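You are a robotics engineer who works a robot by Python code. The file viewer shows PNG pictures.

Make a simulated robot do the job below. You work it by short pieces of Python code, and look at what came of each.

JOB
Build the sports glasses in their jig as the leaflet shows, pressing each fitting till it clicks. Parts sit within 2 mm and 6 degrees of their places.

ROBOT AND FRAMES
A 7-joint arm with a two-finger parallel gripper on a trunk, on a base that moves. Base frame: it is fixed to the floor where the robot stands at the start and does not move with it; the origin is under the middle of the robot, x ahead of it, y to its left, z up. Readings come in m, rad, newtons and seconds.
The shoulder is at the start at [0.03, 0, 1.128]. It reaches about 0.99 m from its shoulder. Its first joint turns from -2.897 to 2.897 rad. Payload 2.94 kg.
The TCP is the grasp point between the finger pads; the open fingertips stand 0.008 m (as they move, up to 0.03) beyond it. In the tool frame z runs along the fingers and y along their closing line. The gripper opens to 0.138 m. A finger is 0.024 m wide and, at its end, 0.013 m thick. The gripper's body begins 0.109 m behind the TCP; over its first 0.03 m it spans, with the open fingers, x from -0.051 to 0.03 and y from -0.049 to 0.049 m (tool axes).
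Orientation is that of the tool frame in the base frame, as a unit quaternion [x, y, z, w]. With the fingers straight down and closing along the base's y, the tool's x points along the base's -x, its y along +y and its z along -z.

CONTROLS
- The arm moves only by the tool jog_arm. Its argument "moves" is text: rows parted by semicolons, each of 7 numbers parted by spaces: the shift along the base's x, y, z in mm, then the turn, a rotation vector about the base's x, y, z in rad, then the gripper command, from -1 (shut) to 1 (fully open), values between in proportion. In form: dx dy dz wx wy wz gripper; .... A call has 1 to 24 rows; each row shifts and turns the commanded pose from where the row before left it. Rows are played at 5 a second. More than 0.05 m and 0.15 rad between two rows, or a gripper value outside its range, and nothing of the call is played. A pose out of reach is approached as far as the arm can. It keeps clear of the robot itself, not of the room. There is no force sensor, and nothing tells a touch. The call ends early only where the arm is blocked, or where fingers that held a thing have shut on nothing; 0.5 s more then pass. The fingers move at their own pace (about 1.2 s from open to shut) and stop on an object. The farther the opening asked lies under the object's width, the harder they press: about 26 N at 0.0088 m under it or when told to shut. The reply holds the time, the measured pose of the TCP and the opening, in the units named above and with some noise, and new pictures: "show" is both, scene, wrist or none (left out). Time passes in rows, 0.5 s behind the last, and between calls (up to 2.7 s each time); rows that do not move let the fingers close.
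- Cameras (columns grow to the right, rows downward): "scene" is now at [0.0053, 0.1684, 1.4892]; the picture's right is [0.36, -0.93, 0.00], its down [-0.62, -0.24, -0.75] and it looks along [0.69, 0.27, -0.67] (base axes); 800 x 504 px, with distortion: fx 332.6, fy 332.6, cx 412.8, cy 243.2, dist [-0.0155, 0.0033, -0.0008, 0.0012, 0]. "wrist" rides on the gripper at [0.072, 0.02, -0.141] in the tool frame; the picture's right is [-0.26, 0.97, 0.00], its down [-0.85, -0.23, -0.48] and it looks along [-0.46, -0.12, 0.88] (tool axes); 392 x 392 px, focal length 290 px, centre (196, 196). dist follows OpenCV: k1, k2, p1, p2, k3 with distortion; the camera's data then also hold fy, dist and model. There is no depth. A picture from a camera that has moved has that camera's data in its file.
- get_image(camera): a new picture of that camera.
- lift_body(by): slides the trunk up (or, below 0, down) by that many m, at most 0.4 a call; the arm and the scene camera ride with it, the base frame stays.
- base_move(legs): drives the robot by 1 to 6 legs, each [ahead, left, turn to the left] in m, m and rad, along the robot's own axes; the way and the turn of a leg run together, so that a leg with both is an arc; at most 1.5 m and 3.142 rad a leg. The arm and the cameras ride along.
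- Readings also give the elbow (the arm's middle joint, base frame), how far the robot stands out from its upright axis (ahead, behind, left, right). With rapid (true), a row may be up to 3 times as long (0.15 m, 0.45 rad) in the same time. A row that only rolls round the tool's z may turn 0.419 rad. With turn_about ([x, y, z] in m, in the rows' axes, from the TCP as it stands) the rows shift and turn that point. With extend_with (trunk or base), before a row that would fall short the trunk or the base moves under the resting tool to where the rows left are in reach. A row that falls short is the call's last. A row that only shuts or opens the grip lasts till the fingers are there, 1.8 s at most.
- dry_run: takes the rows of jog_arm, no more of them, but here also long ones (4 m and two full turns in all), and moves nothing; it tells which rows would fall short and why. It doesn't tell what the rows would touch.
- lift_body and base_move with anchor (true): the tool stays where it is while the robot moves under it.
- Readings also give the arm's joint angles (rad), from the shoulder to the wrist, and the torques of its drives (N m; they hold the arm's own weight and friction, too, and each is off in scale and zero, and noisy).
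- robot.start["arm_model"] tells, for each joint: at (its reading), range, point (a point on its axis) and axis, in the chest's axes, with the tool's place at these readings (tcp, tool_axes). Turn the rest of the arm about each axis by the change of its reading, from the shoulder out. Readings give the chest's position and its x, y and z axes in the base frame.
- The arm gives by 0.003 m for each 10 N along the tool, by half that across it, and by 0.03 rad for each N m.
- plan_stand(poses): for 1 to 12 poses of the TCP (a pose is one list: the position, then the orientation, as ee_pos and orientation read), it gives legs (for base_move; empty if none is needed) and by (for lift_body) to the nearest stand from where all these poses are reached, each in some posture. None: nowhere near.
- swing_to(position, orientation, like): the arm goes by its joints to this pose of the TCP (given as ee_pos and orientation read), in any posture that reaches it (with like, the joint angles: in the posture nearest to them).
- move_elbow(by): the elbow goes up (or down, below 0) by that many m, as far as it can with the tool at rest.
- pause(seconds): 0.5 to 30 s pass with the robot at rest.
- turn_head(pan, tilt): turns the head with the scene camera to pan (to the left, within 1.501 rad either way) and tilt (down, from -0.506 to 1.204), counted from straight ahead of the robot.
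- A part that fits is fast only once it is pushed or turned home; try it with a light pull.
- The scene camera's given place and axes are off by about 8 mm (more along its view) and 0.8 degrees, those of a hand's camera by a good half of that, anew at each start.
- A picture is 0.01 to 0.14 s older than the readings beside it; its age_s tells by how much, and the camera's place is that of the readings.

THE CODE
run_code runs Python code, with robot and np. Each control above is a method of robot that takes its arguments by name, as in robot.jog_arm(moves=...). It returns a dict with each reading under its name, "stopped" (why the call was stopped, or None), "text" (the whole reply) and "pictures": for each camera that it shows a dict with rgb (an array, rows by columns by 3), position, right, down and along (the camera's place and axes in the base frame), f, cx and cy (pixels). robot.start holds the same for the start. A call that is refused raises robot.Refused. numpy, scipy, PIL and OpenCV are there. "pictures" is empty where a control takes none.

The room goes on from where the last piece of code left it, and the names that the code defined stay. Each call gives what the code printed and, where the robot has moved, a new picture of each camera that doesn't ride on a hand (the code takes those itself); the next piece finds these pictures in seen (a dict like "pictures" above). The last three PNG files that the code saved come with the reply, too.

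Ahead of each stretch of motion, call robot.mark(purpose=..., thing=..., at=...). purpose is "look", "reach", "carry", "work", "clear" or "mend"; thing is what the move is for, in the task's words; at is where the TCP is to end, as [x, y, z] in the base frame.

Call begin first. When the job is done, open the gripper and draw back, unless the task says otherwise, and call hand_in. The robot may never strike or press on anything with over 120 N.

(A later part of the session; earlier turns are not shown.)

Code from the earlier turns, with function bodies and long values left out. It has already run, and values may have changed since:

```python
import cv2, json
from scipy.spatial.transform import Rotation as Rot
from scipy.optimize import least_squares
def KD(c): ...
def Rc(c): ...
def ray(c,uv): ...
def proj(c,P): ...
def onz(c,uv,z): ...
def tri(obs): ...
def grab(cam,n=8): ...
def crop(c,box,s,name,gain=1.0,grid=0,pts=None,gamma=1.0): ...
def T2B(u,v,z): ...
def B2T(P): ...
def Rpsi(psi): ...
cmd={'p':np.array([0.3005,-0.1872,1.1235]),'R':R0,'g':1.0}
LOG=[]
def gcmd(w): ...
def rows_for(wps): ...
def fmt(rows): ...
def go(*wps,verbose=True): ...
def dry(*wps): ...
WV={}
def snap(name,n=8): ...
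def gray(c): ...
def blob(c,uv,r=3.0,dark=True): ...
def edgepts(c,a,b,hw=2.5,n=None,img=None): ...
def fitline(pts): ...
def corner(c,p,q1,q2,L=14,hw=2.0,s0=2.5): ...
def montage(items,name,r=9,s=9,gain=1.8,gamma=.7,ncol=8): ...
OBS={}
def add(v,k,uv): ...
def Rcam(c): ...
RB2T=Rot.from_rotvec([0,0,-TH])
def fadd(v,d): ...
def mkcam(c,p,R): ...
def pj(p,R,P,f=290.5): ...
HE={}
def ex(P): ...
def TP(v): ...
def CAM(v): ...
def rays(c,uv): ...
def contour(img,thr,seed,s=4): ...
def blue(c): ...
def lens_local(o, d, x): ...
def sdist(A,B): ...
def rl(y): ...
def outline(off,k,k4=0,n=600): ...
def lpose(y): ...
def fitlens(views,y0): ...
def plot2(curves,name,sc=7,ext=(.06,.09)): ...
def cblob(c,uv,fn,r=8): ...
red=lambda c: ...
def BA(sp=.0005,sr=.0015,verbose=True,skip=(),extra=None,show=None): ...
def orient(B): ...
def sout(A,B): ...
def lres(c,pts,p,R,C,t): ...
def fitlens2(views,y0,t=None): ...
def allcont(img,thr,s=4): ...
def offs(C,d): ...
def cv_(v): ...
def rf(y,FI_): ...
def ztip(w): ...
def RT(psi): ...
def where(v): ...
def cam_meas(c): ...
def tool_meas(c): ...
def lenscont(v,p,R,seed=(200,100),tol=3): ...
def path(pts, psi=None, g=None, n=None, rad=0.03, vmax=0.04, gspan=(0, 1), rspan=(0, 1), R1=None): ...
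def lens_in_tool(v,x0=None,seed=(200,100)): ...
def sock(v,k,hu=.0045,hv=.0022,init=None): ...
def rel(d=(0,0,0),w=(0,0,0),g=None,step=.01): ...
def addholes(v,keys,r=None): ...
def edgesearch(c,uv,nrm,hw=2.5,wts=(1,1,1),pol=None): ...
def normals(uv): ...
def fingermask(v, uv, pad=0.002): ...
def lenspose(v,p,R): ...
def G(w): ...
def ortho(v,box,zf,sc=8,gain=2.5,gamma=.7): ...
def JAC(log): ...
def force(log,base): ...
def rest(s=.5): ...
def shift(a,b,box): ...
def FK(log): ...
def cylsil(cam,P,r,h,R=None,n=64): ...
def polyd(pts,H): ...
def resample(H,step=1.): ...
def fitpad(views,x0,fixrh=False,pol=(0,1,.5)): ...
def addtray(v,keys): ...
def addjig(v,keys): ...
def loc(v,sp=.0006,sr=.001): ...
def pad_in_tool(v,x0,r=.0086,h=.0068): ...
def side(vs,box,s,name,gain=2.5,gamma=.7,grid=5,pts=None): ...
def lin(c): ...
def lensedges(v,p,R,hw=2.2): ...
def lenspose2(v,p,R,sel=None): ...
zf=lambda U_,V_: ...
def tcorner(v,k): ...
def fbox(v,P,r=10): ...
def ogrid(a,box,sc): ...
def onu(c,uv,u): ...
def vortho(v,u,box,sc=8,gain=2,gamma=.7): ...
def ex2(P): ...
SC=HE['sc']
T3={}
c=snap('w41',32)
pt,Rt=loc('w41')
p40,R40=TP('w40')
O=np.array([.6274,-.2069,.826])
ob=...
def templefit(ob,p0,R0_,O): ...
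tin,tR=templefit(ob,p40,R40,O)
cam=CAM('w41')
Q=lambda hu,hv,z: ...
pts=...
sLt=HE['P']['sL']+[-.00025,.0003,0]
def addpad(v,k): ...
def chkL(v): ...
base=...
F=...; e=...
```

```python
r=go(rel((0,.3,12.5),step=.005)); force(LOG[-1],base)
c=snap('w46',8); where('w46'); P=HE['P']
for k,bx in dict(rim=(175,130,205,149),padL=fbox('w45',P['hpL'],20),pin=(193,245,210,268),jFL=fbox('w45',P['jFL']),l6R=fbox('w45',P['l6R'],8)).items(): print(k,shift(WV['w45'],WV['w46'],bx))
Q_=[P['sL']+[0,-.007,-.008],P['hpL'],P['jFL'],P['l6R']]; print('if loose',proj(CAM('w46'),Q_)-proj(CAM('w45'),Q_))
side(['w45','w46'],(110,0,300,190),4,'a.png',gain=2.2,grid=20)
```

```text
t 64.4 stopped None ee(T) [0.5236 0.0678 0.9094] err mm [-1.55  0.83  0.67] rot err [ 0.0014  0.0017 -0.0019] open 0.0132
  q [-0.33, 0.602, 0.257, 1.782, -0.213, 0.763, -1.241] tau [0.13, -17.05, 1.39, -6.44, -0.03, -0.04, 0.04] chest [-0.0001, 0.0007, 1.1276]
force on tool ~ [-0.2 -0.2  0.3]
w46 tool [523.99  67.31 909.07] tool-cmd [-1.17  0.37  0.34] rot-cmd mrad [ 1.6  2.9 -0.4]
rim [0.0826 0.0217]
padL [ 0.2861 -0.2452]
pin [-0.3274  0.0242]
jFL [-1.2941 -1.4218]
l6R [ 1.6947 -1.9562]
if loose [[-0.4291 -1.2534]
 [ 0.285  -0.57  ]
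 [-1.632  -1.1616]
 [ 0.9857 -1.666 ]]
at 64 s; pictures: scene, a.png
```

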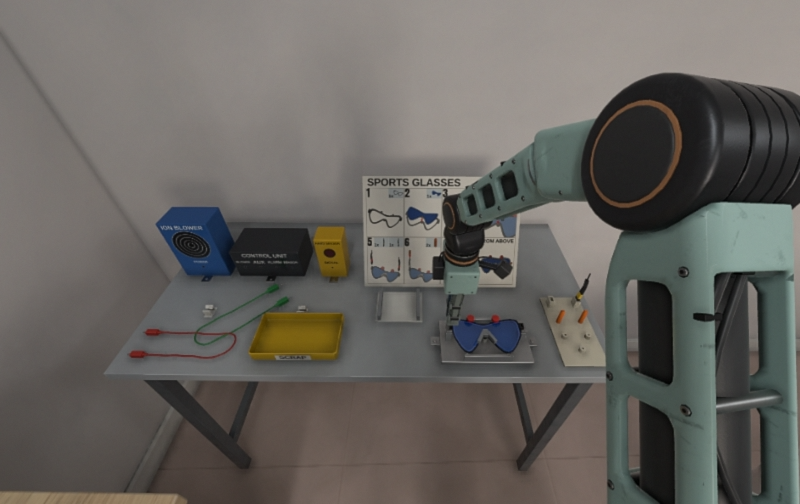

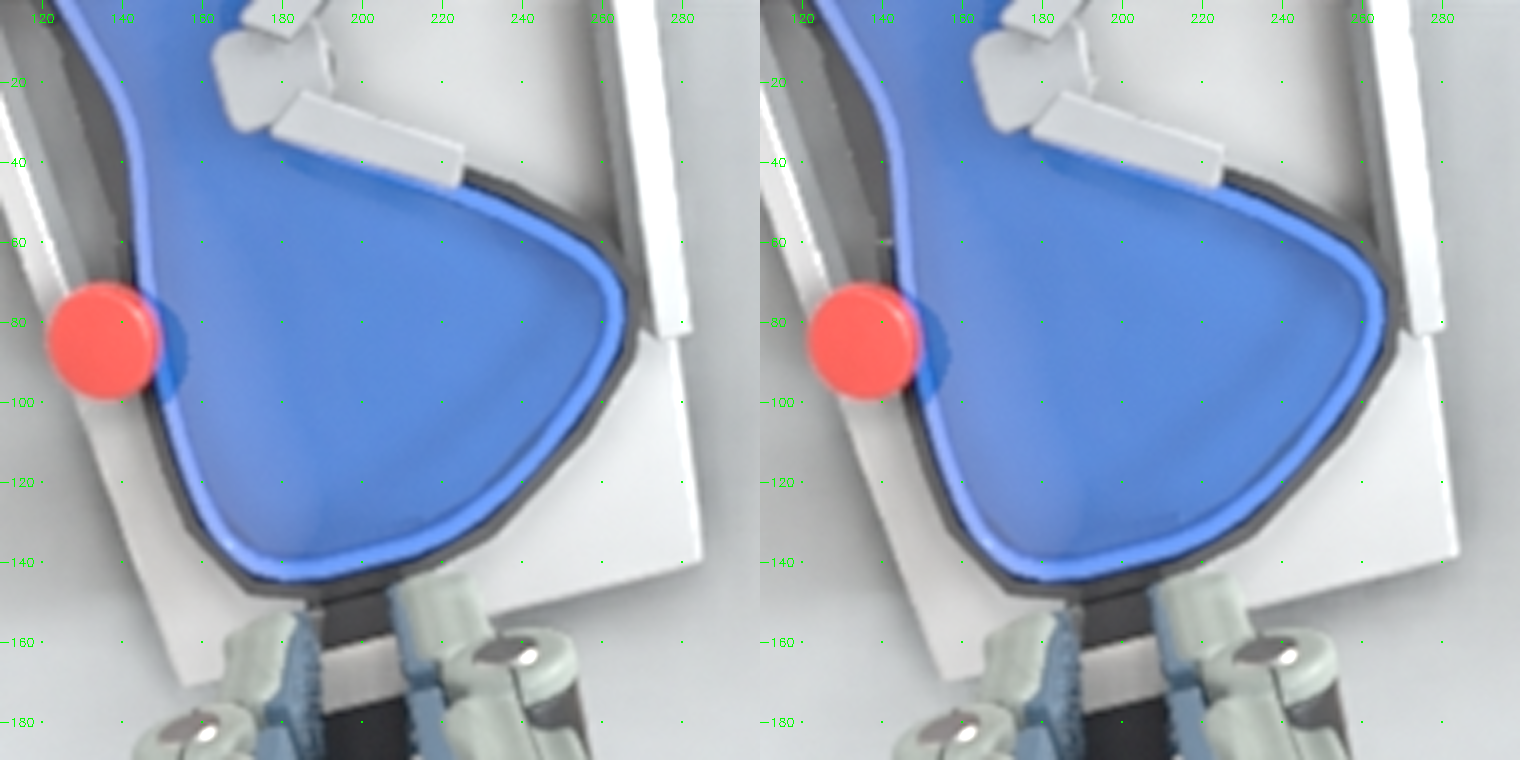

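```python
robot.mark(purpose='clear',thing='white (left) temple',at=list(T2B(.5243,.0667,.906)))
r=go(rel((0,0,-3.6),step=.004),G(.034))
c=snap('w47',8)
robot.mark(purpose='reach',thing='yellow (right) temple',at=list(T2B(.627,-.2745,.8665)))
p0=B2T(cmd['p'])
r=go(*path([(p0[0],p0[1]-.05,.975),(.6281,-.2745,.985),(.6281,-.2745,.890)],rad=[.025,.03],psi=np.pi/2-.006,rspan=(.3,.7)))
c=snap('w48',16); where('w48')
crop(c,(0,0,392,392),3,'a.png',1.6,20,gamma=.8,pts=proj(CAM('w48'),[HE['P'][k] for k in ('hoN','hoL','hoR','tBR')]+[T3[k] for k in T3 if k[0]=='Y']))
S10=grab('scene',8); crop(S10,(425,270,545,370),10,'b.png',1.6,pts=proj(SC,[[.5245,.0666,z] for z in (.8554,.9397,.9614)]))
```

```text
t 65.2 stopped None ee(T) [0.5253 0.0683 0.9057] err mm [0.15 1.35 0.57] rot err [ 0.0014  0.0017 -0.0019] open 0.0346
  q [-0.332, 0.609, 0.255, 1.782, -0.216, 0.754, -1.239] tau [-0.06, -16.77, 1.26, -6.17, -0.04, 0.01, 0.06] chest [0.0, 0.0007, 1.1277]
t 69.1 stopped None ee(T) [ 0.6277 -0.2744  0.8898] err mm [-0.44  0.1  -0.2 ] rot err [0.0017 0.0011 0.0047] open 0.0346
  q [0.145, 1.035, 0.215, 1.0, -0.206, 1.126, -1.881] tau [0.34, -23.37, 1.2, -7.41, -0.07, -0.08, 0.03] chest [0.0, 0.0007, 1.1277]
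w48 tool [ 627.37 -274.44  889.8 ] tool-cmd [-0.73  0.06 -0.2 ] rot-cmd mrad [-0.3  0.9  3.3]
at 69 s; pictures: scene, a.png, b.png
```

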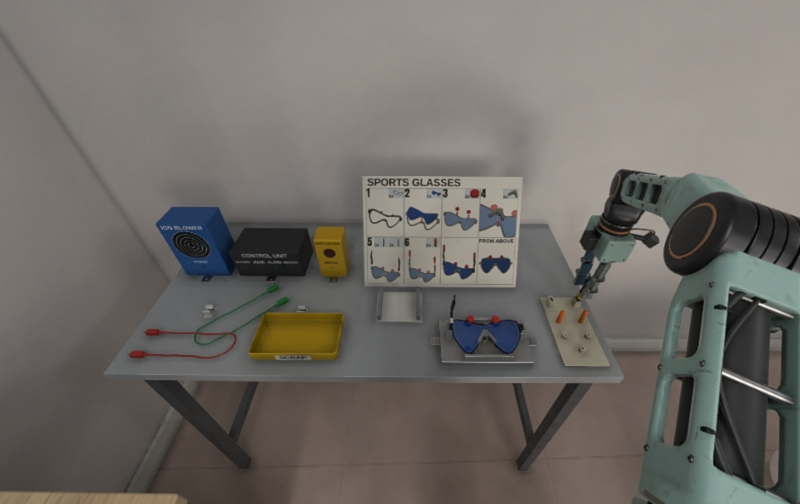

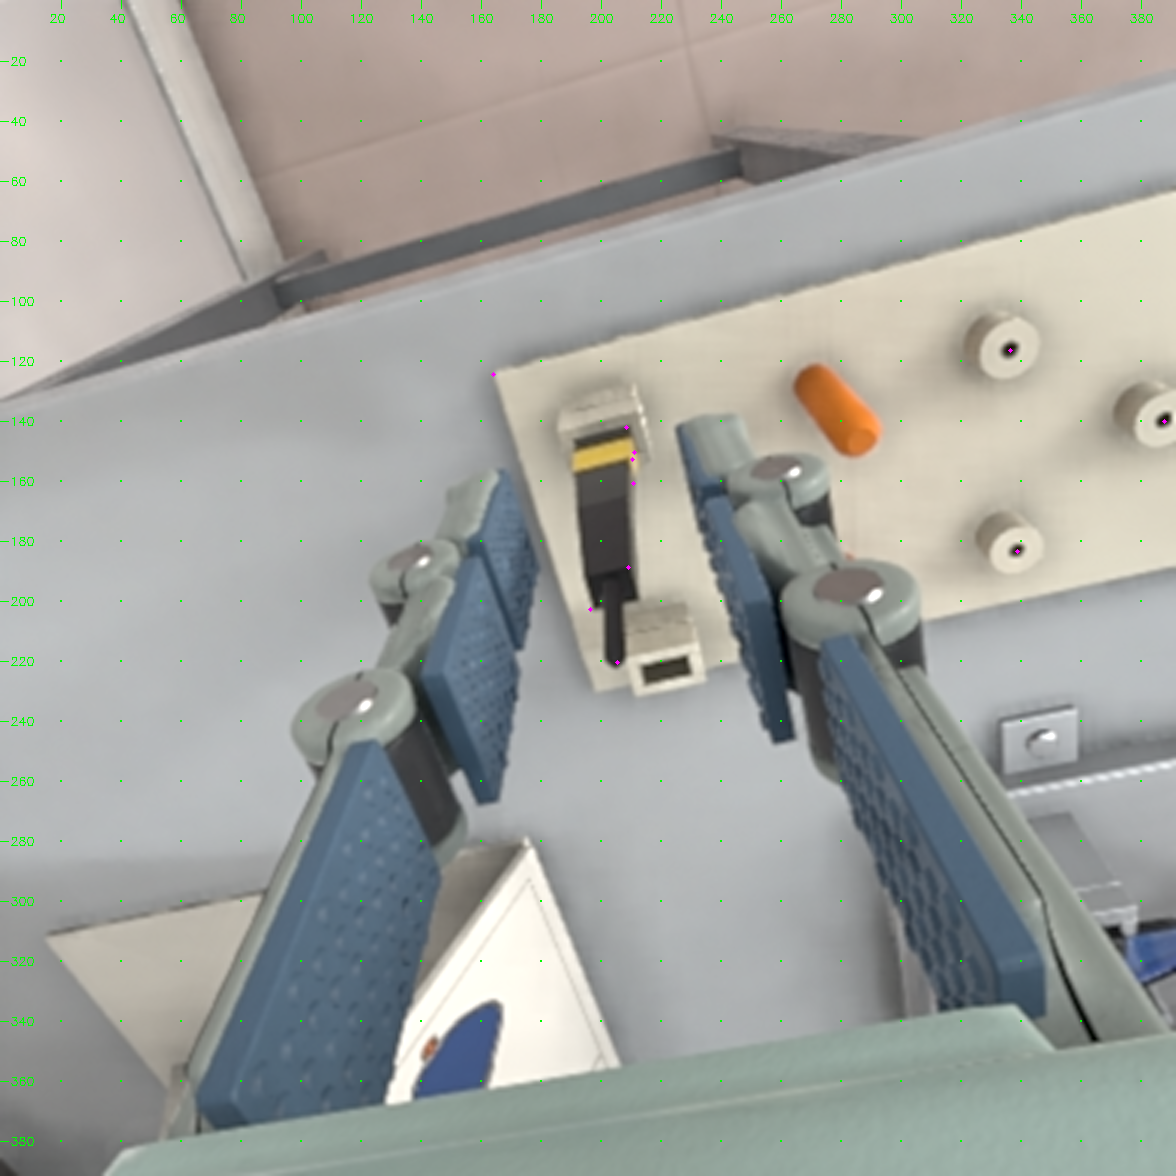

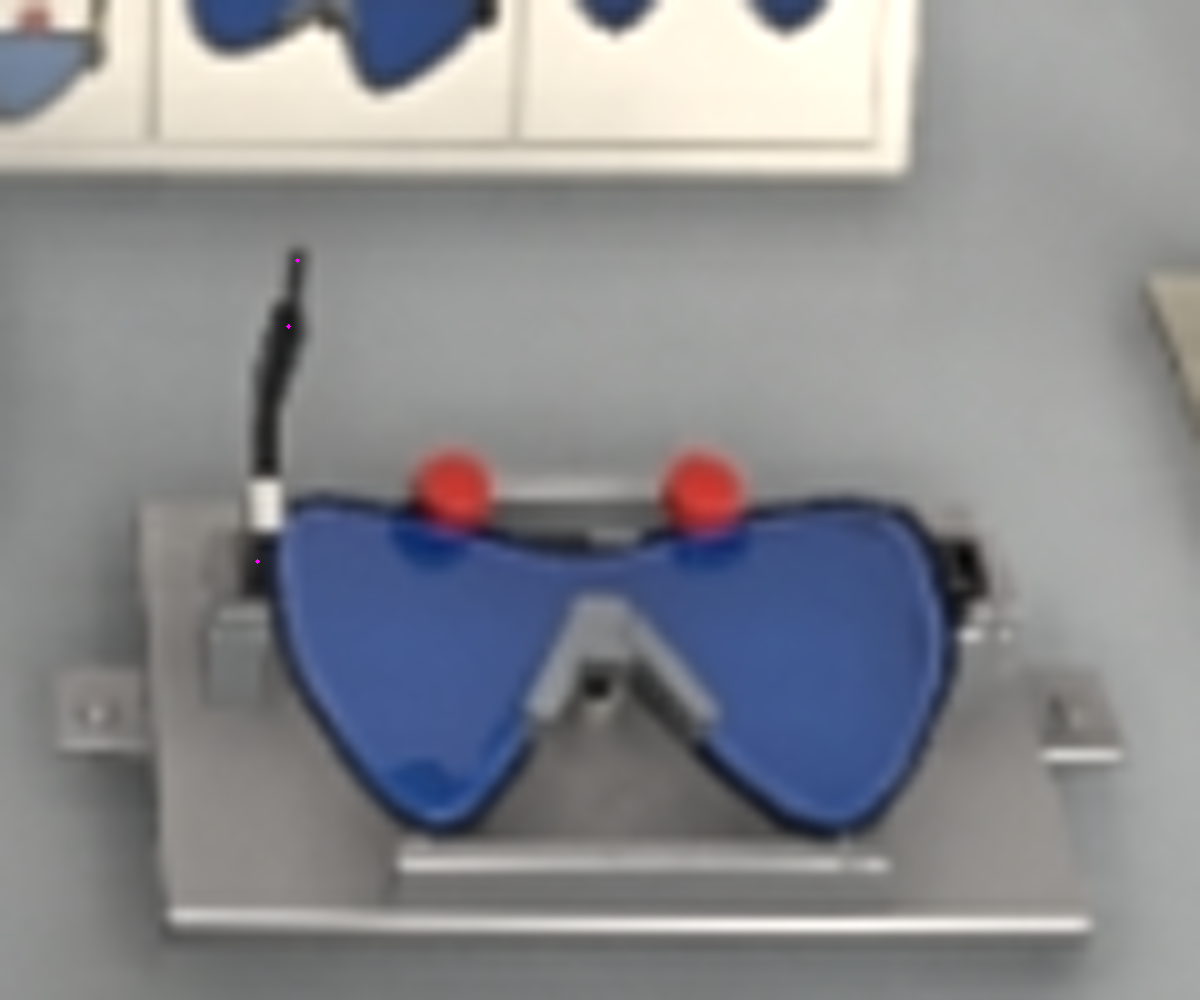

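```python
addholes('w48',['hoL','hoR'],r=4.3); tcorner('w48','tBR'); pt,Rt=loc('w48')
OY=np.array([.6270,-.2745,.826])
d=(np.array([.6270,-.2750,.8665])-pt)*1000; print(d); assert np.abs(d[:2]).max()<2.5
r=go(rel((d[0],d[1],d[2]*.55),step=.007,g=.026),rel((d[0],d[1],d[2]),step=.007,g=.02),G(0))
c=snap('w49',16); addholes('w49',['hoL','hoR'],r=4.8); tcorner('w49','tBR'); pt,Rt=loc('w49')
side(['w48','w49'],(180,130,225,270),10,'a.png',gain=[2.3,3],grid=5)
```

```text
hoL [ 0.1  -0.24]
hoR [-0.09 -0.06]
tBR [ 0.26 -0.59]
loc [ 0.1   0.04  0.24 -0.01 -0.04  0.05] res {'hoL': [-0.1, 0.1], 'hoR': [0.1, -0.1], 'tBR': [-0.1, 0.4]}
w48 tool [ 627.47 -274.4   890.05] tool-cmd [-0.63  0.1   0.05] rot-cmd mrad [-0.3  0.9  3.3]
[ -0.4713  -0.5974 -23.5452]
t 70.9 stopped None ee(T) [ 0.6274 -0.2727  0.8673] err mm [-0.26  2.42  0.85] rot err [0.0017 0.0011 0.0047] open 0.0131
  q [0.143, 1.065, 0.213, 1.011, -0.211, 1.086, -1.876] tau [0.0, -22.96, 1.37, -7.62, 0.04, -0.02, 0.02] chest [0.0, 0.0007, 1.1277]
hoL [-0.16  1.01]
hoR [-0.32  1.27]
tBR [-0.44  0.71]
loc [-0.33 -0.58 -0.32 -0.13 -0.08  0.23] res {'hoL': [-0.1, 0.0], 'hoR': [0.1, -0.1], 'tBR': [0.2, 0.3]}
w49 tool [ 626.6  -273.48  866.71] tool-cmd [-1.03  1.62  0.26] rot-cmd mrad [0.2 1.2 3.4]
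at 71 s; pictures: scene, a.png
```

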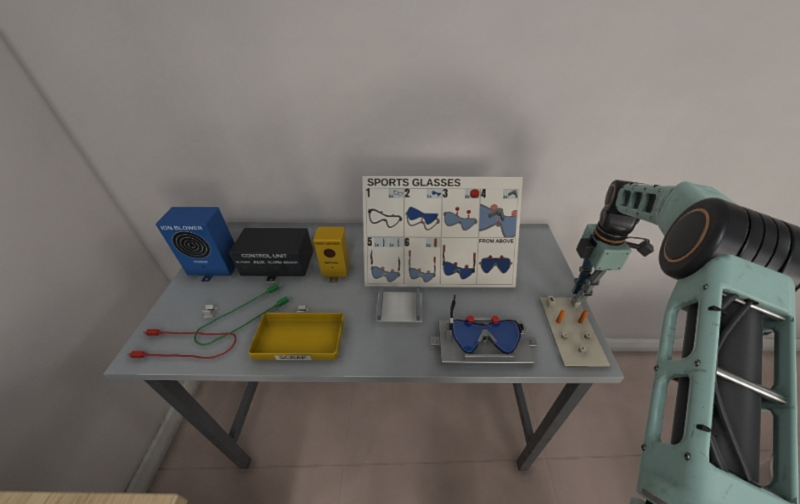

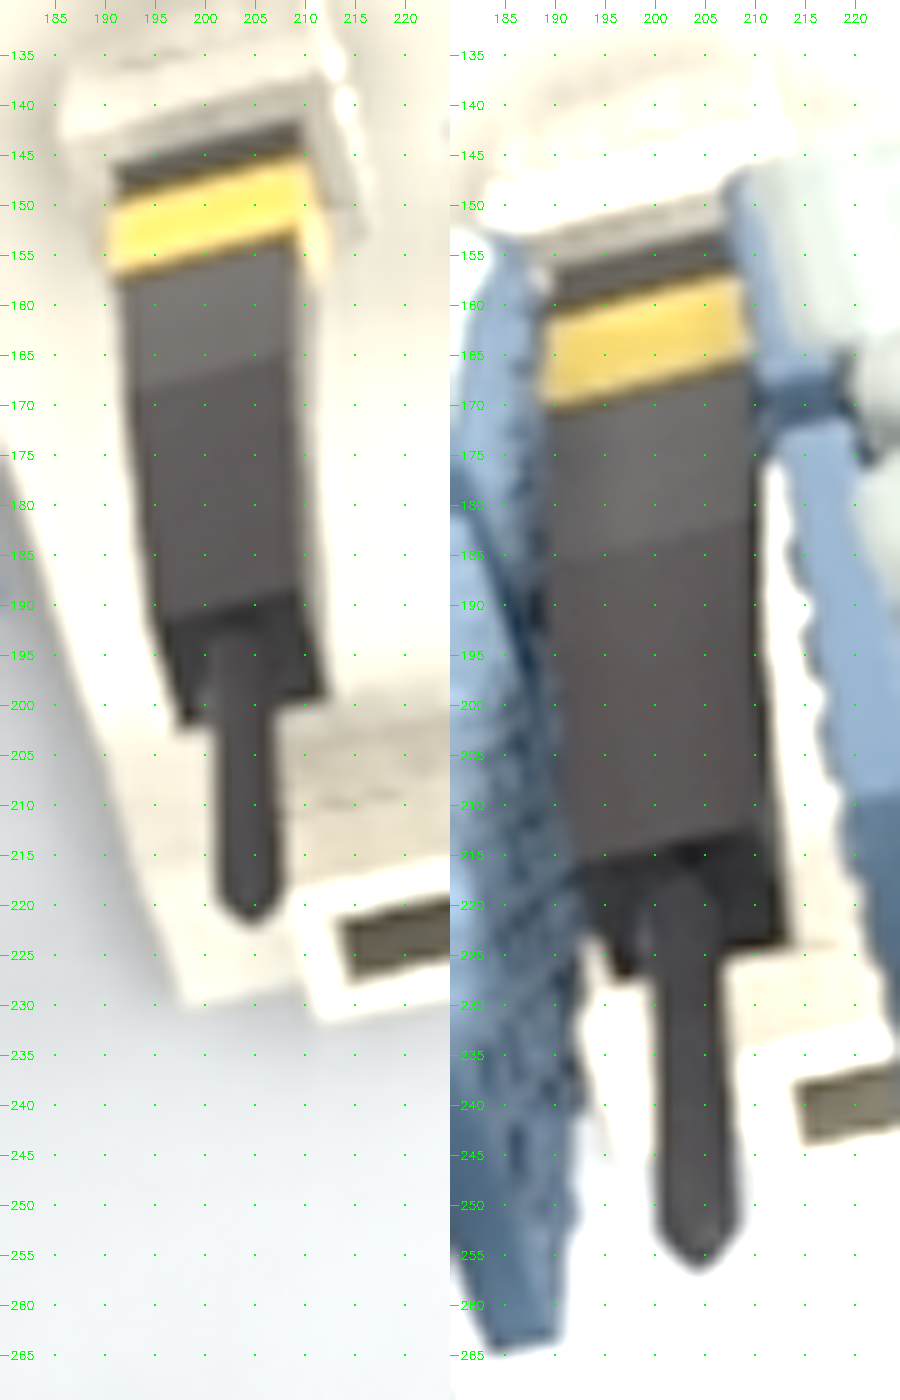

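```python
TM={'b--':(-.0070,-.0032,0),'b+-':(.0070,-.0032,0),'s--':(-.0042,-.0032,.0739),'s+-':(.0042,-.0032,.0739),'s-+':(-.0042,.0032,.0739),'s++':(.0042,.0032,.0739),'pin':(0,0,.0956)}
def templefit2(v,ob,O,so=.001):
    p0,R0_=TP(v); Pm=np.array([TM[k] for k in ob]); UV=np.array(list(ob.values()))
    def r(x): return np.r_[(pj(HE['pc'],HE['Rc'],R0_.inv().apply(O+x[:3]+Rot.from_rotvec(x[3:]).apply(Pm)-p0))-UV).ravel()/.5,x[:2]/so,x[2]/.0002,x[3:5]/.05,x[5]/.02]
    s=least_squares(r,np.zeros(6),x_scale=.001); print(v,'foot',((O+s.x[:3])*1000).round(2),'rot',(s.x[3:]*1000).round(1),np.abs(s.fun[:-6]).max()/2)
    return R0_.inv().apply(O+s.x[:3]-p0),R0_.inv()*Rot.from_rotvec(s.x[3:])
templefit2('w39',{'b--':(206.6,140.3),'b+-':(187.7,145.2),'s--':(206.2,187.4),'s+-':(191.3,191.3),'s-+':(209.6,198.3),'s++':(194.3,202.2),'pin':(201.2,217.3)},O)
templefit2('w48',{'b--':(209.7,141.2),'b+-':(190.4,145.9),'s--':(209.2,188.2),'s+-':(194.4,192),'s-+':(212.5,199.4),'s++':(197.3,203),'pin':(204.5,219.2)},OY)
tin,tR=templefit2('w49',{'b+-':(189.4,156.3),'s--':(210,211.8),'s+-':(192.3,216.3),'s-+':(214,224),'s++':(195.8,228.2),'pin':(204.3,252.4)},OY)
R1=RB2T.inv()*Rot.from_rotvec([0,0,-.005])*tR.inv(); print('tool turn',B2T((R1*cmd['R'].inv()).as_rotvec()))
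tgt=HE['P']['sR']-(RB2T*R1).apply(tin+tR.apply([0,0,-.021]))+[.0007,.0004,.008]; print(tgt)
assert (R1*cmd['R'].inv()).magnitude()<.04
robot.mark(purpose='carry',thing='yellow (right) temple',at=list(T2B(tgt[0],tgt[1],.9065)))
p0=B2T(cmd['p'])
r=go(*path([(p0[0],p0[1],.96),(tgt[0],tgt[1],.96),tgt],rad=[.04,.022],R1=R1,rspan=(.35,.8)))
c=snap('w50',16); where('w50')
crop(c,(0,0,392,392),3,'a.png',1.8,20,gamma=.8,pts=proj(CAM('w50'),[HE['P'][k] for k in ('hpL','rpR','sR','jBL','jFL','jFR','l7R','l8')]))
side(['w49','w50'],(175,128,230,270),8,'b.png',gain=3,grid=5)
```

```text
w39 foot [ 627.67 -207.15  826.  ] rot [-9.3 -2.3  2.6] 0.5218787219769752
w48 foot [ 626.94 -274.4   825.99] rot [ 5.  -1.3 -2. ] 0.7620217890644199
w49 foot [ 626.35 -274.44  825.97] rot [3.6 1.2 4.3] 0.6768309937655204
tool turn [-0.0033  0.     -0.0059]
[ 0.5248 -0.0953  0.9251]
t 73.5 stopped None ee(T) [ 0.5229 -0.0947  0.9235] err mm [-1.92  0.6  -1.57] rot err [-0.      0.0049  0.0006] open 0.0131
  q [-0.031, 0.588, 0.229, 1.749, -0.178, 0.829, -1.583] tau [-0.21, -18.02, 0.82, -6.4, -0.03, -0.06, 0.04] chest [-0.0002, -0.0004, 1.1271]
w50 tool [522.97 -94.49 923.6 ] tool-cmd [-1.83  0.83 -1.47] rot-cmd mrad [-0.8  4.9 -0.8]
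at 74 s; pictures: scene, a.png, b.png
```

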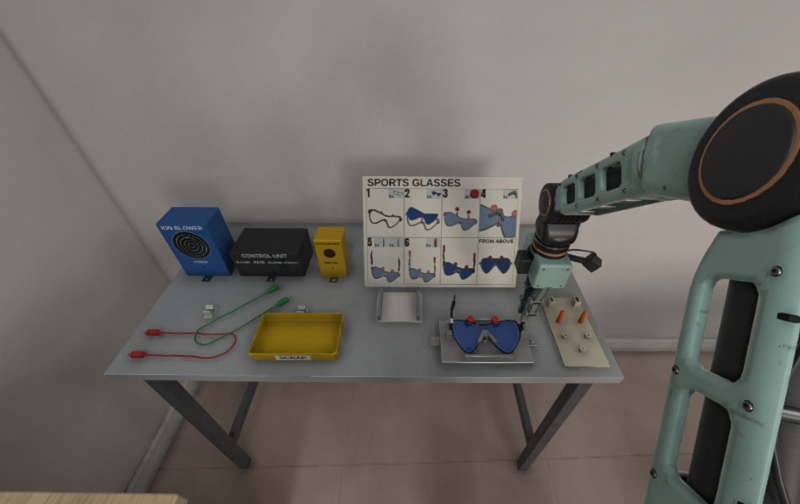

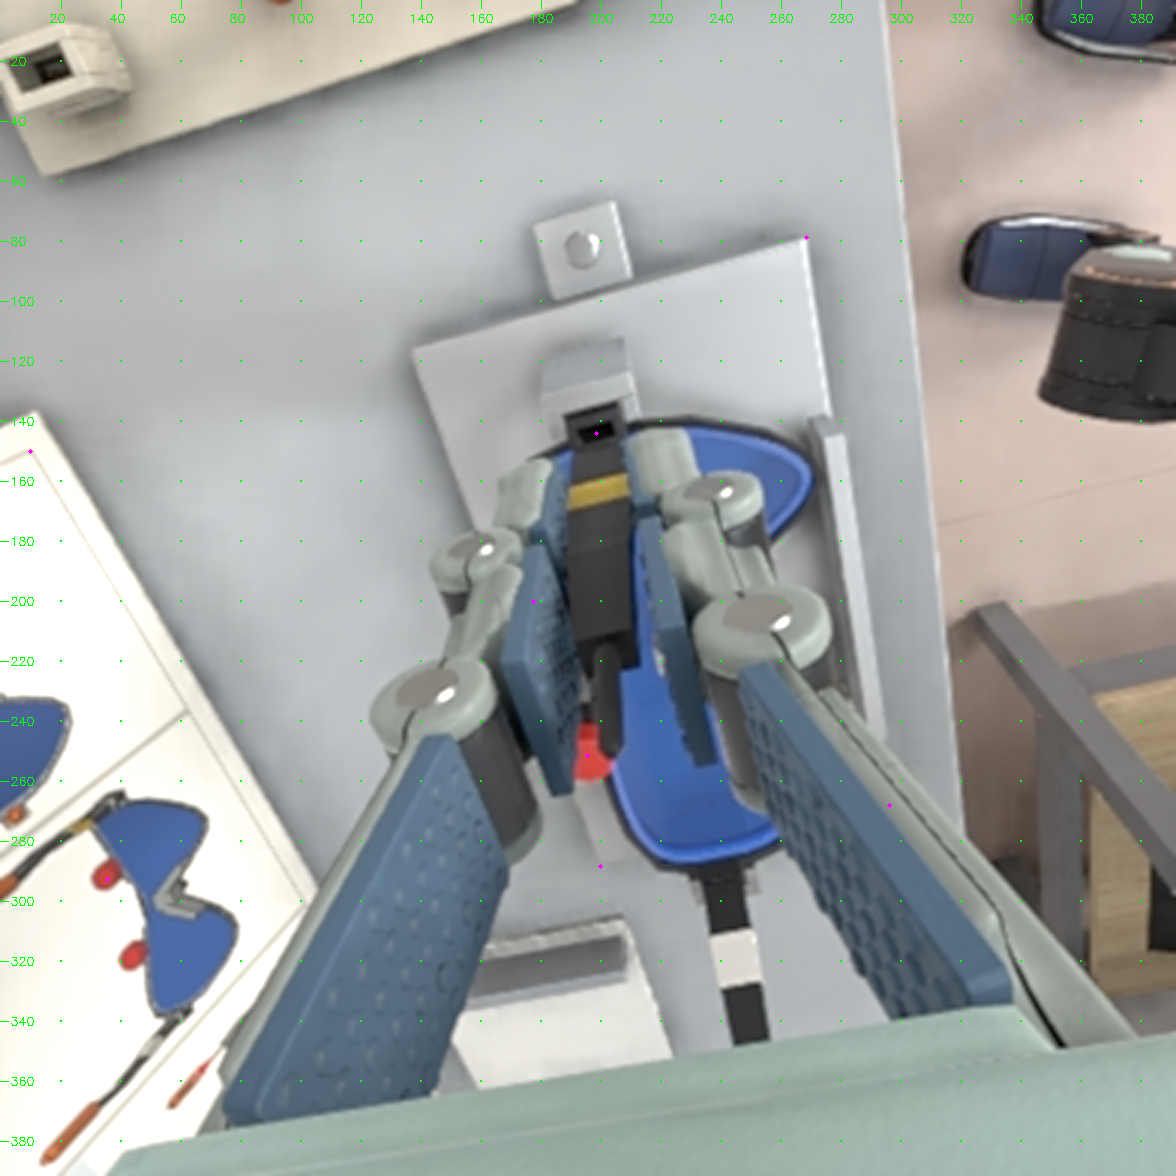

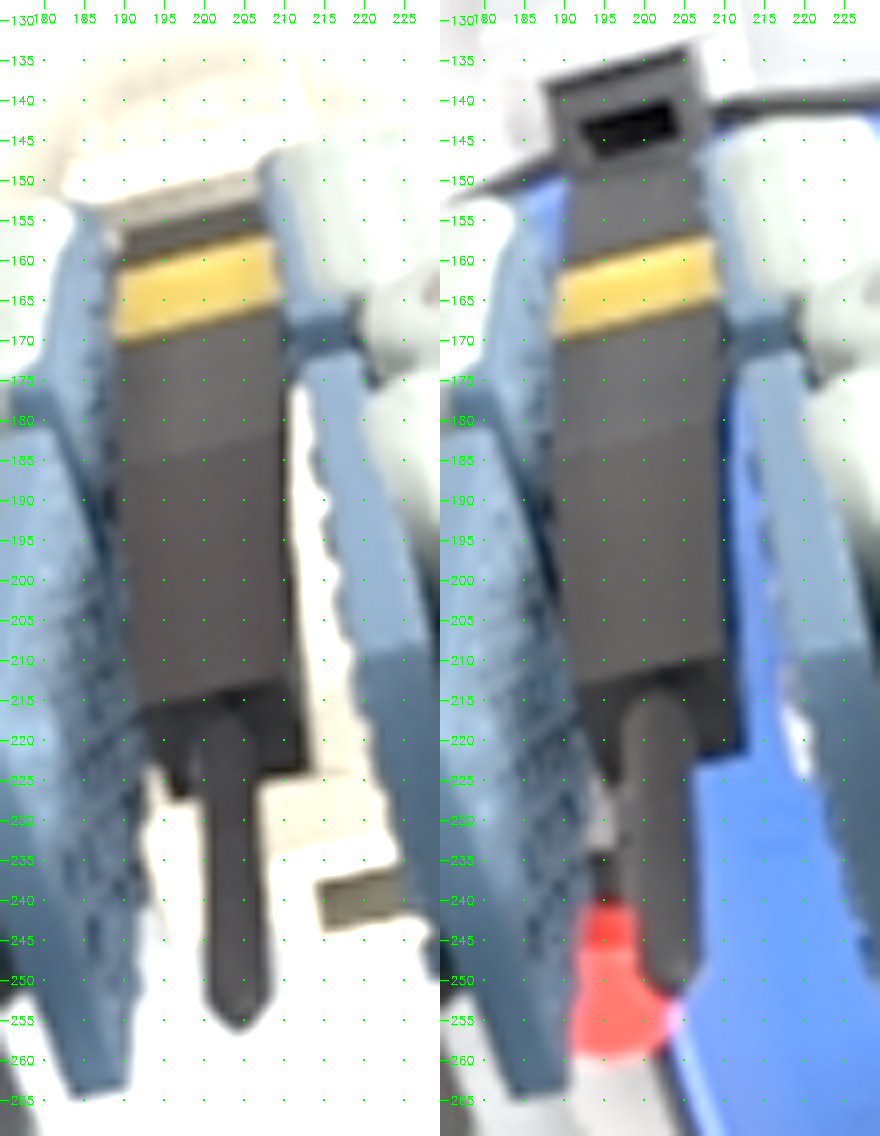

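```python
c=snap('w50',32); addjig('w50',['sR','jFR']); add('w50','l8',(9.8,149.8)); del OBS[('w50','l8')]; pt,Rt=loc('w50')
print('band',shift(WV['w49'],WV['w50'],(191,157,207,172)))
ct=mkcam(c,HE['pc'],HE['Rc'])
def local_pt(uv,z):
    o,d=ray(ct,uv); o=tR.inv().apply(o-tin); d=tR.inv().apply(d); return o+d*(z-o[2])/d[2]
TM['bb']=local_pt((199,159.3),.0087);TM['bt']=local_pt((199,168.3),.0260); print(TM['bb'],TM['bt'])
def rowedge(v,x,y): return edgesearch(lin(WV[v]),np.array([[x+dx,y-.24*dx] for dx in (-4,-2,0,2,4)],float),np.tile([0,1.],(5,1)),2.5)[0].mean(0)
for v in ('w49','w50'): print(rowedge(v,199,159.3),rowedge(v,199,168.3),rowedge(v,200,184 if v=='w49' else 183),rowedge(v,200,214 if v=='w49' else 211.5))
db=rowedge('w50',199,159.3)-rowedge('w49',199,159.3); dt=rowedge('w50',199,168.3)-rowedge('w49',199,168.3)
tin2,tR2=templefit2('w50',{'bb':np.array((199,159.3))+db,'bt':np.array((198.8,168.3))+dt,'s--':(208.7,209.3),'s+-':(191,213.8),'s-+':(212.8,221.6),'pin':(202.4,248.4)},pt+Rt.apply(tin))
print('tenon end - socket',(pt+Rt.apply(tin2+tR2.apply([0,0,-.021]))-HE['P']['sR'])*1000)
cam=CAM('w50')
pts=np.r_[proj(cam,HE['P']['sR']+Q(.0043,.002,0)),proj(cam,pt+Rt.apply(tin2+tR2.apply(np.r_[Q(.004,.0017,-.021)[2:],Q(.0068,.0032,-.0105)[2:],list(TM.values())])))]
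crop(c,(183,130,220,260),9,'a.png',4,5,gamma=.9,pts=pts)
```

```text
w50 sR size [8.2825 3.6607] shift [-0.2773  0.0888  0.    ]
jFR [-0.16  0.16]
loc [ 0.21 -0.14  0.17 -0.04  0.07 -0.03] res {'sR': [-0.1, 0.0], 'jFR': [0.4, -0.1]}
w50 tool [523.18 -94.63 923.78] tool-cmd [-1.62  0.7  -1.29] rot-cmd mrad [-0.8  5.  -0.8]
band [ 1.4678 -0.5796]
[ 0.0005 -0.0029  0.0087] [ 0.0003 -0.0041  0.026 ]
[199.     159.5804] [199.     167.3929] [200.    183.534] [200.     213.9365]
[199.     159.6991] [199.     166.8402] [200.     181.9617] [200.     211.0725]
w50 foot [522.78 -95.44 883.01] rot [22.   7.4  0.2] 0.668907169747655
tenon end - socket [-1.2618  1.8534  6.6799]
at 74 s; pictures: a.png
```

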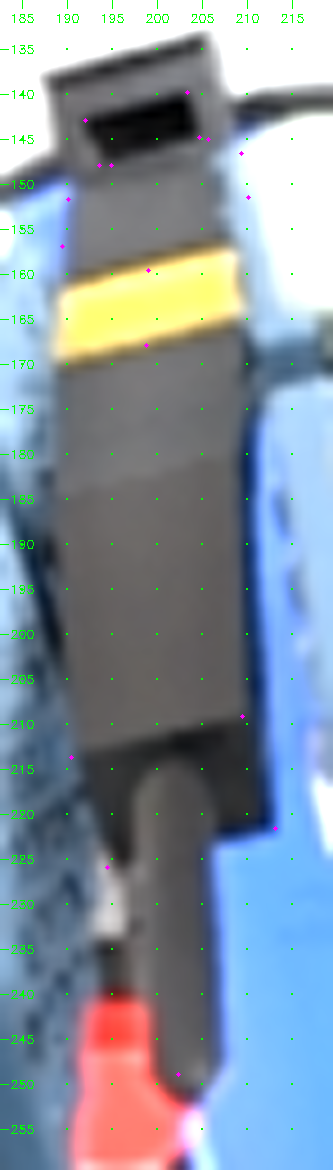

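```python
tin,tR=tin2,tR2
HE['P']['hsO']=None
def sockouter(v):
    # two near top corners of the right socket block
    cam=CAM(v); P=HE['P']['sR']; out=[]
    for su in (1,-1):
        A=P+[su*.0068,-.0055,0]; out.append(corner(lin(WV[v]),proj(cam,A)[0],proj(cam,A+[-su*.012,0,0])[0],proj(cam,A+[0,.0062,0])[0],12,hw=2.8,s0=1.5))
    return out
so=sockouter('w50'); print(so); del HE['P']['hsO']
HE['P']['hsA'],HE['P']['hsB']=[onz(CAM('w50'),u,HE['P']['sR'][2]) for u in so]; print((HE['P']['hsA']-HE['P']['sR'])*1000,(HE['P']['hsB']-HE['P']['sR'])*1000)
def chkR(v):
    c=snap(v,8); addjig(v,['jFR']); a,b=sockouter(v); add(v,'hsA',a); add(v,'hsB',b); pt,Rt=loc(v)
    e=(pt+Rt.apply(tin+tR.apply([0,0,-.021]))-HE['P']['sR'])*1000; print('tenon end - socket',e,'rot',(Rt*tR).as_rotvec()*1000); return e
r=go(rel((.8,-.6,-3),(-.02,-.006,-.003),step=.002))
e=chkR('w51')
if np.abs(e[:2]).max()<.7:
    base=LOG[-1]
    r=go(rel((-e[0],-e[1],-1.5),step=.005),rel((-e[0],-e[1],-e[2]-7),step=.003)); force(LOG[-1],base)
    e=chkR('w52')
    side(['w51','w52'],(175,128,230,270),8,'b.png',gain=3,grid=5)
```

```text
[array([186.7742, 137.4527]), array([206.7495, 131.962 ])]
[ 6.8539 -6.9053  0.    ] [-8.2309 -6.8711  0.    ]
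t 74.2 stopped None ee(T) [ 0.5247 -0.094   0.9227] err mm [-0.95  1.9   0.63] rot err [ 0.0001 -0.0025  0.0008] open 0.0131
  q [-0.047, 0.583, 0.218, 1.759, -0.197, 0.808, -1.562] tau [0.67, -16.84, 0.92, -6.75, 0.04, 0.03, -0.03] chest [-0.0003, -0.0002, 1.1271]
jFR [-0.74  0.65]
loc [-0.63 -0.32  0.02 -0.06  0.1  -0.01] res {'jFR': [0.0, -0.0], 'hsA': [-0.1, 0.0], 'hsB': [0.2, -0.1]}
w51 tool [524.29 -95.34 922.95] tool-cmd [-1.31  0.59  0.87] rot-cmd mrad [-0.7 -2.6  1.5]
tenon end - socket [ 0.6916 -0.086   5.8652] rot [ 2.0591 -6.2807 -0.4107]
t 75.6 stopped None ee(T) [ 0.5241 -0.095   0.91  ] err mm [-0.84  0.86  0.79] rot err [0.0023 0.0014 0.0036] open 0.0131
  q [-0.049, 0.607, 0.215, 1.765, -0.202, 0.782, -1.56] tau [-0.4, -17.02, 0.96, -7.04, -0.04, -0.01, 0.02] chest [-0.0002, -0.0004, 1.1271]
force on tool ~ [-0.5 -0.8 -0.2]
jFR [-0.13  1.14]
loc [ 0.06 -0.82  0.15 -0.12  0.08 -0.02] res {'jFR': [0.3, -0.1], 'hsA': [-0.2, 0.0], 'hsB': [0.1, -0.0]}
w52 tool [524.23 -95.83 909.62] tool-cmd [-0.68  0.01  0.42] rot-cmd mrad [2.1 0.7 3.6]
tenon end - socket [ 0.4235 -0.4001 -7.4603] rot [ 4.9506 -2.9244  1.6217]
at 76 s; pictures: scene, b.png
```

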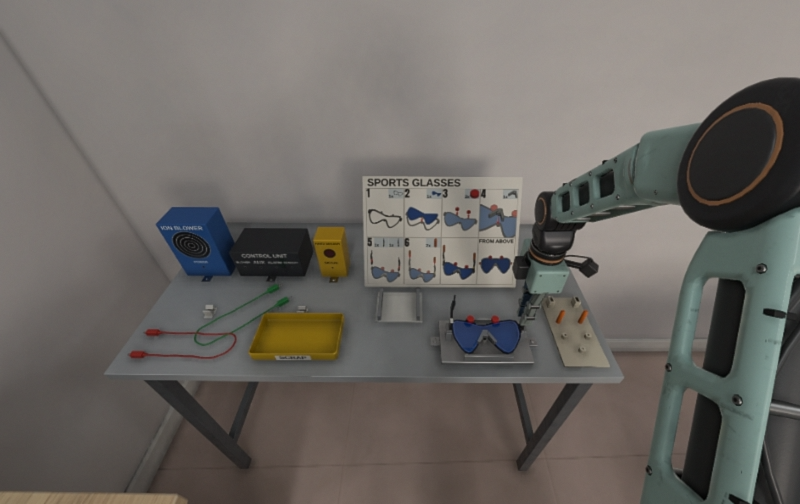

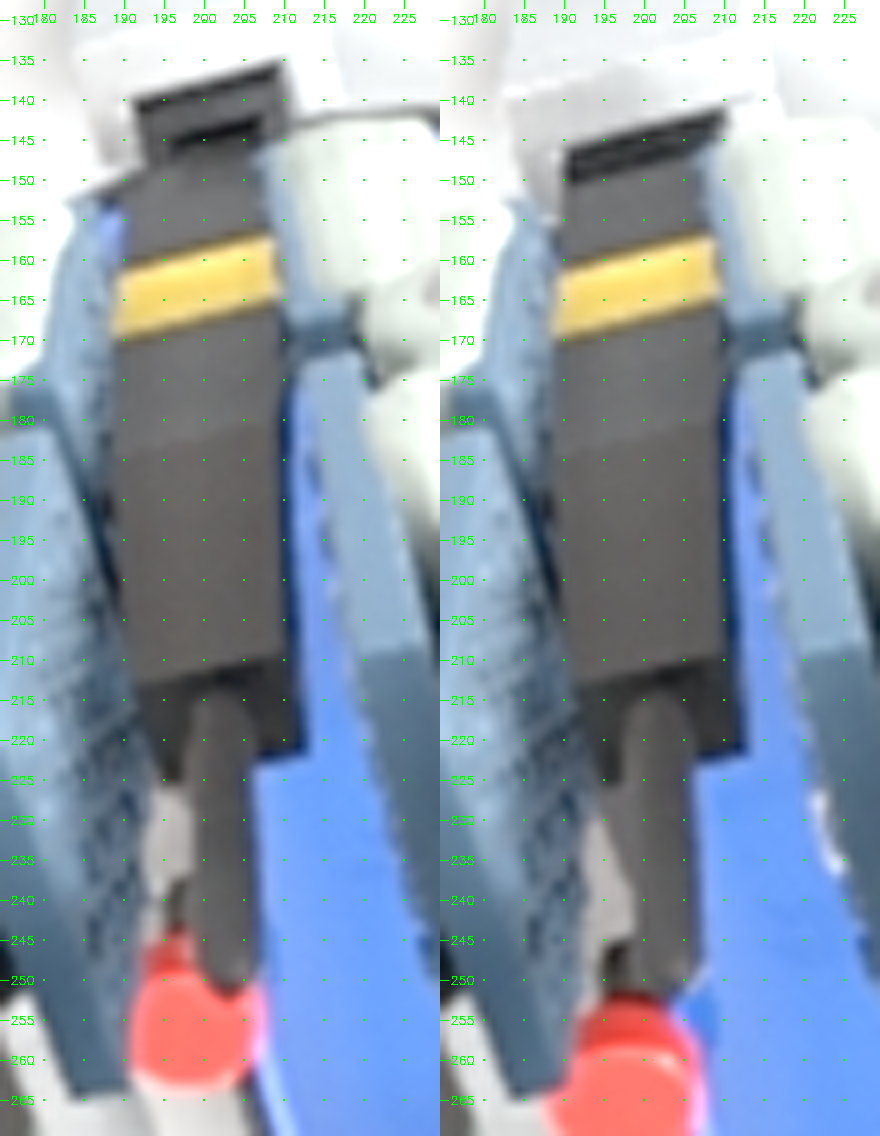

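```python
robot.mark(purpose='work',thing='yellow (right) temple',at=list(T2B(.5242,-.0957,.9065)))
r=go(rel((0,0,-13),step=.0035)); F=force(LOG[-1],base); e=chkR('w53'); pt,Rt=TP('w53')
if e[2]<-9.5:
    r=go(rel((0,0,(pt[2]-cmd['p'][2])*1000+2.7),step=.005)); force(LOG[-1],base)
    c=snap('w54',8); where('w54'); P=HE['P']
    for k,bx in dict(socket=(186,139,206,149),lobe=(262,150,290,185),padL=(185,262,212,280),shoulder=(195,205,216,228),jFR=fbox('w53',P['jFR'])).items(): print(k,shift(WV['w53'],WV['w54'],bx))
    Q_=[P['hsA'],[.472,-.061,.832],P['hpL'],P['jFR']]; print('if loose',proj(CAM('w54'),Q_)-proj(CAM('w53'),Q_))
    side(['w53','w54'],(150,100,300,350),4,'a.png',gain=2.2,grid=20)
```

```text
t 76.5 stopped None ee(T) [ 0.5248 -0.0953  0.9077] err mm [-0.09  0.57 11.49] rot err [-0.0005 -0.0053  0.0025] open 0.0131
  q [-0.051, 0.616, 0.213, 1.765, -0.206, 0.771, -1.555] tau [-0.66, -6.69, -0.06, -1.91, -0.06, -1.04, 0.02] chest [-0.0017, 0.0003, 1.1274]
force on tool ~ [-2.7 -0.6 21.9]
jFR [-1.28  1.18]
loc [-0.27 -0.55  0.02 -0.13  0.27  0.04] res {'jFR': [1.0, -0.3], 'hsA': [0.3, -0.0], 'hsB': [-0.6, 0.0]}
w53 tool [524.45 -95.76 906.55] tool-cmd [-0.46  0.08 10.34] rot-cmd mrad [ 0.  -3.9  2.5]
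tenon end - socket [  0.9282  -0.4664 -10.5322] rot [ 2.8142 -7.5968  0.5981]
t 77.5 stopped None ee(T) [ 0.5251 -0.095   0.911 ] err mm [0.24 0.87 1.75] rot err [0.0006 0.0003 0.0025] open 0.0131
  q [-0.049, 0.606, 0.215, 1.765, -0.204, 0.784, -1.557] tau [0.39, -17.41, 1.16, -6.77, 0.06, 0.06, 0.03] chest [-0.0005, 0.0001, 1.1268]
force on tool ~ [ 0.4 -0.5 -1.3]
w54 tool [524.32 -95.32 910.16] tool-cmd [-0.58  0.52  0.91] rot-cmd mrad [0.2 0.6 2.5]
socket [-0.2367 -1.1688]
lobe [-0.5779 -0.1662]
padL [ 0.1879 -0.1341]
shoulder [-0.489  0.041]
jFR [-1.3826 -0.2348]
if loose [[-0.5171 -2.0903]
 [-1.7995 -2.2008]
 [-0.5605 -2.7423]
 [-2.0221 -1.0165]]
at 78 s; pictures: scene, a.png
```

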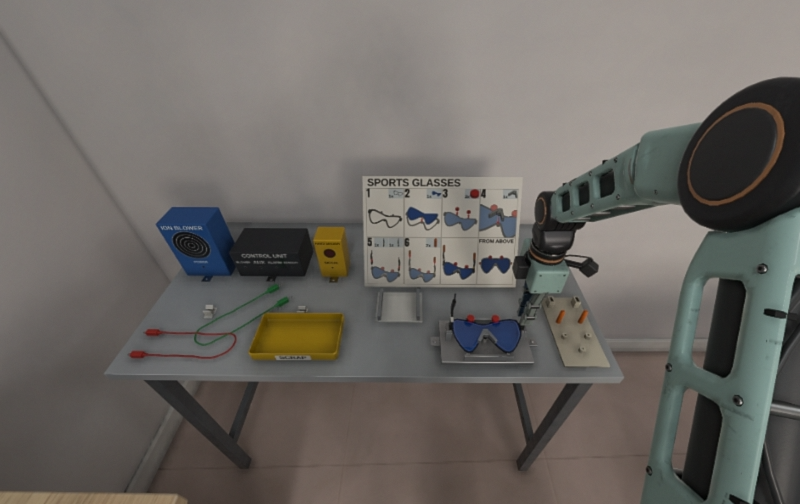

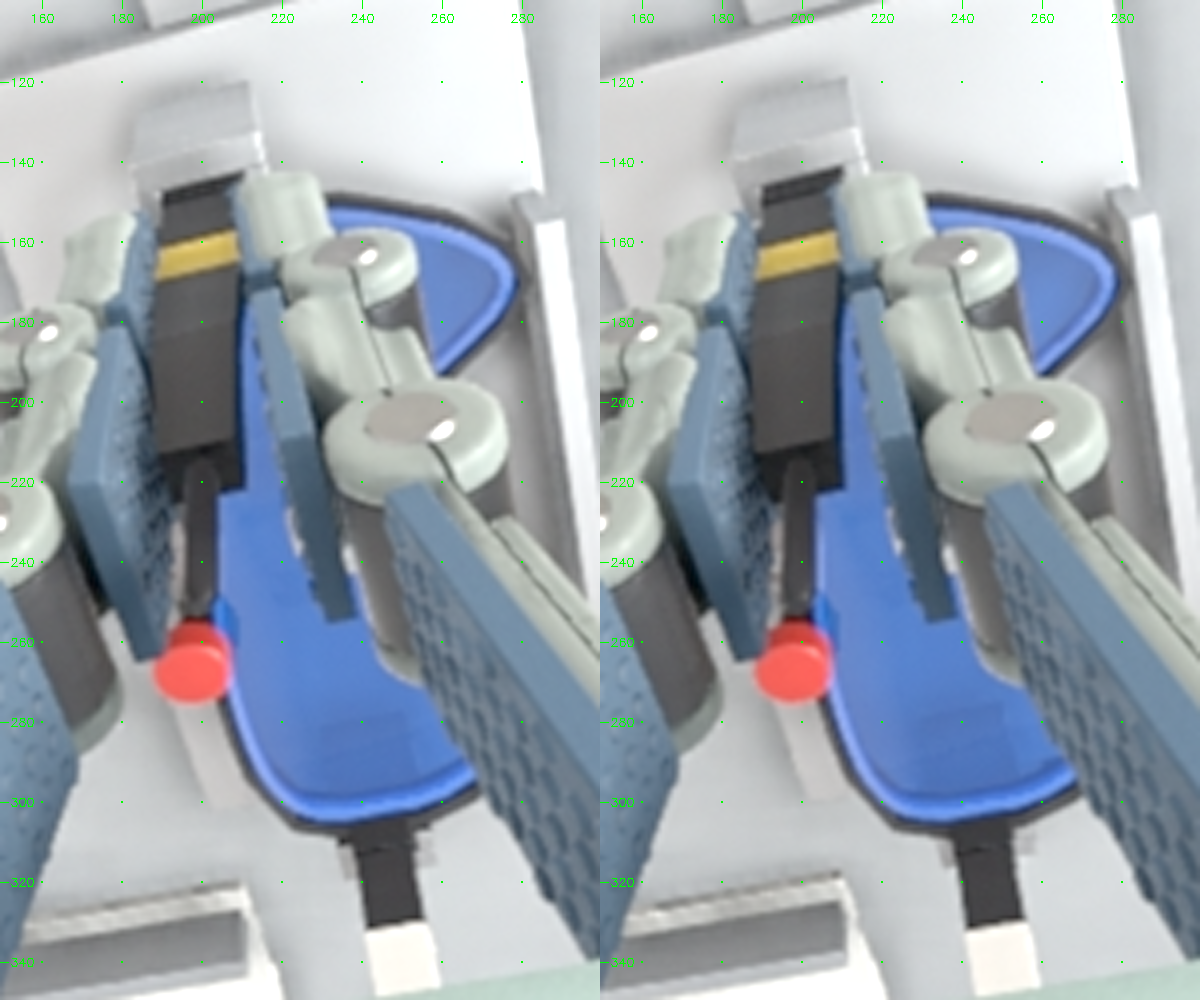

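```python
def revsil(cam,P,prof,R=None,n=48):
    a=np.linspace(0,2*np.pi,n,endpoint=False); Q=np.concatenate([np.c_[r*np.cos(a),r*np.sin(a),0*a+z] for r,z in prof])
    if R is not None: Q=R.apply(Q)
    uv=proj(cam,P+Q); return uv[cv2.convexHull(uv.astype(np.float32),returnPoints=False)[:,0]]
def tprof(x): return [(x[2],0),(x[0],-x[3]),(x[4],-x[1])]   # r,h,rtop,chamfer,rbot
def fittip(views,x0):
    x=np.array(x0,float)
    for it in range(3):
        D=[]
        for v in views:
            uv=resample(revsil(CAM(v),x[:3],tprof(x[3:8]),Rot.from_rotvec([x[8],x[9],0]))); k,g=edgesearch(lin(WV[v]),uv,normals(uv),2.5,pol=(0,1,.5)); D.append((CAM(v),k[(g>6)&~fingermask(v,k,.001)]))
        s=least_squares(lambda y: np.concatenate([polyd(k,revsil(c,y[:3],tprof(y[3:8]),Rot.from_rotvec([y[8],y[9],0]))) for c,k in D]+[(y[5:7]-x0[5:7])/.002]),x,x_scale=.001,loss='cauchy',f_scale=.4); x=s.x
    print('tip top',(x*1000).round(2),np.median(abs(s.fun)).round(2)); return x
tipL=fittip(['w1','w15','w16','w29','w31','w39','w40'],np.array([.5715,-.2124,.850,.0055,.046,.003,.003,.0055,0,0]))
tipR=fittip(['w1','w15','w16','w29','w31','w39','w40','w48'],np.array([.571,-.2684,.850,.0055,.046,.003,.003,.0055,0,0]))
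crop(WV['w29'],(40,125,95,175),16,'a.png',1.5,5,pts=resample(revsil(CAM('w29'),tipR[:3],tprof(tipR[3:8])),3))
crop(WV['w50'],(0,325,80,392),14,'b.png',1.4,0)
```

```text
tip top [ 572.26 -212.34  848.68    5.46   44.81    2.91    4.76    5.48    0.47   -1.67] 0.11
tip top [ 571.92 -268.39  848.24    5.49   43.88    3.27    4.73    5.63    2.67    0.93] 0.13
at 78 s; pictures: a.png, b.png
```

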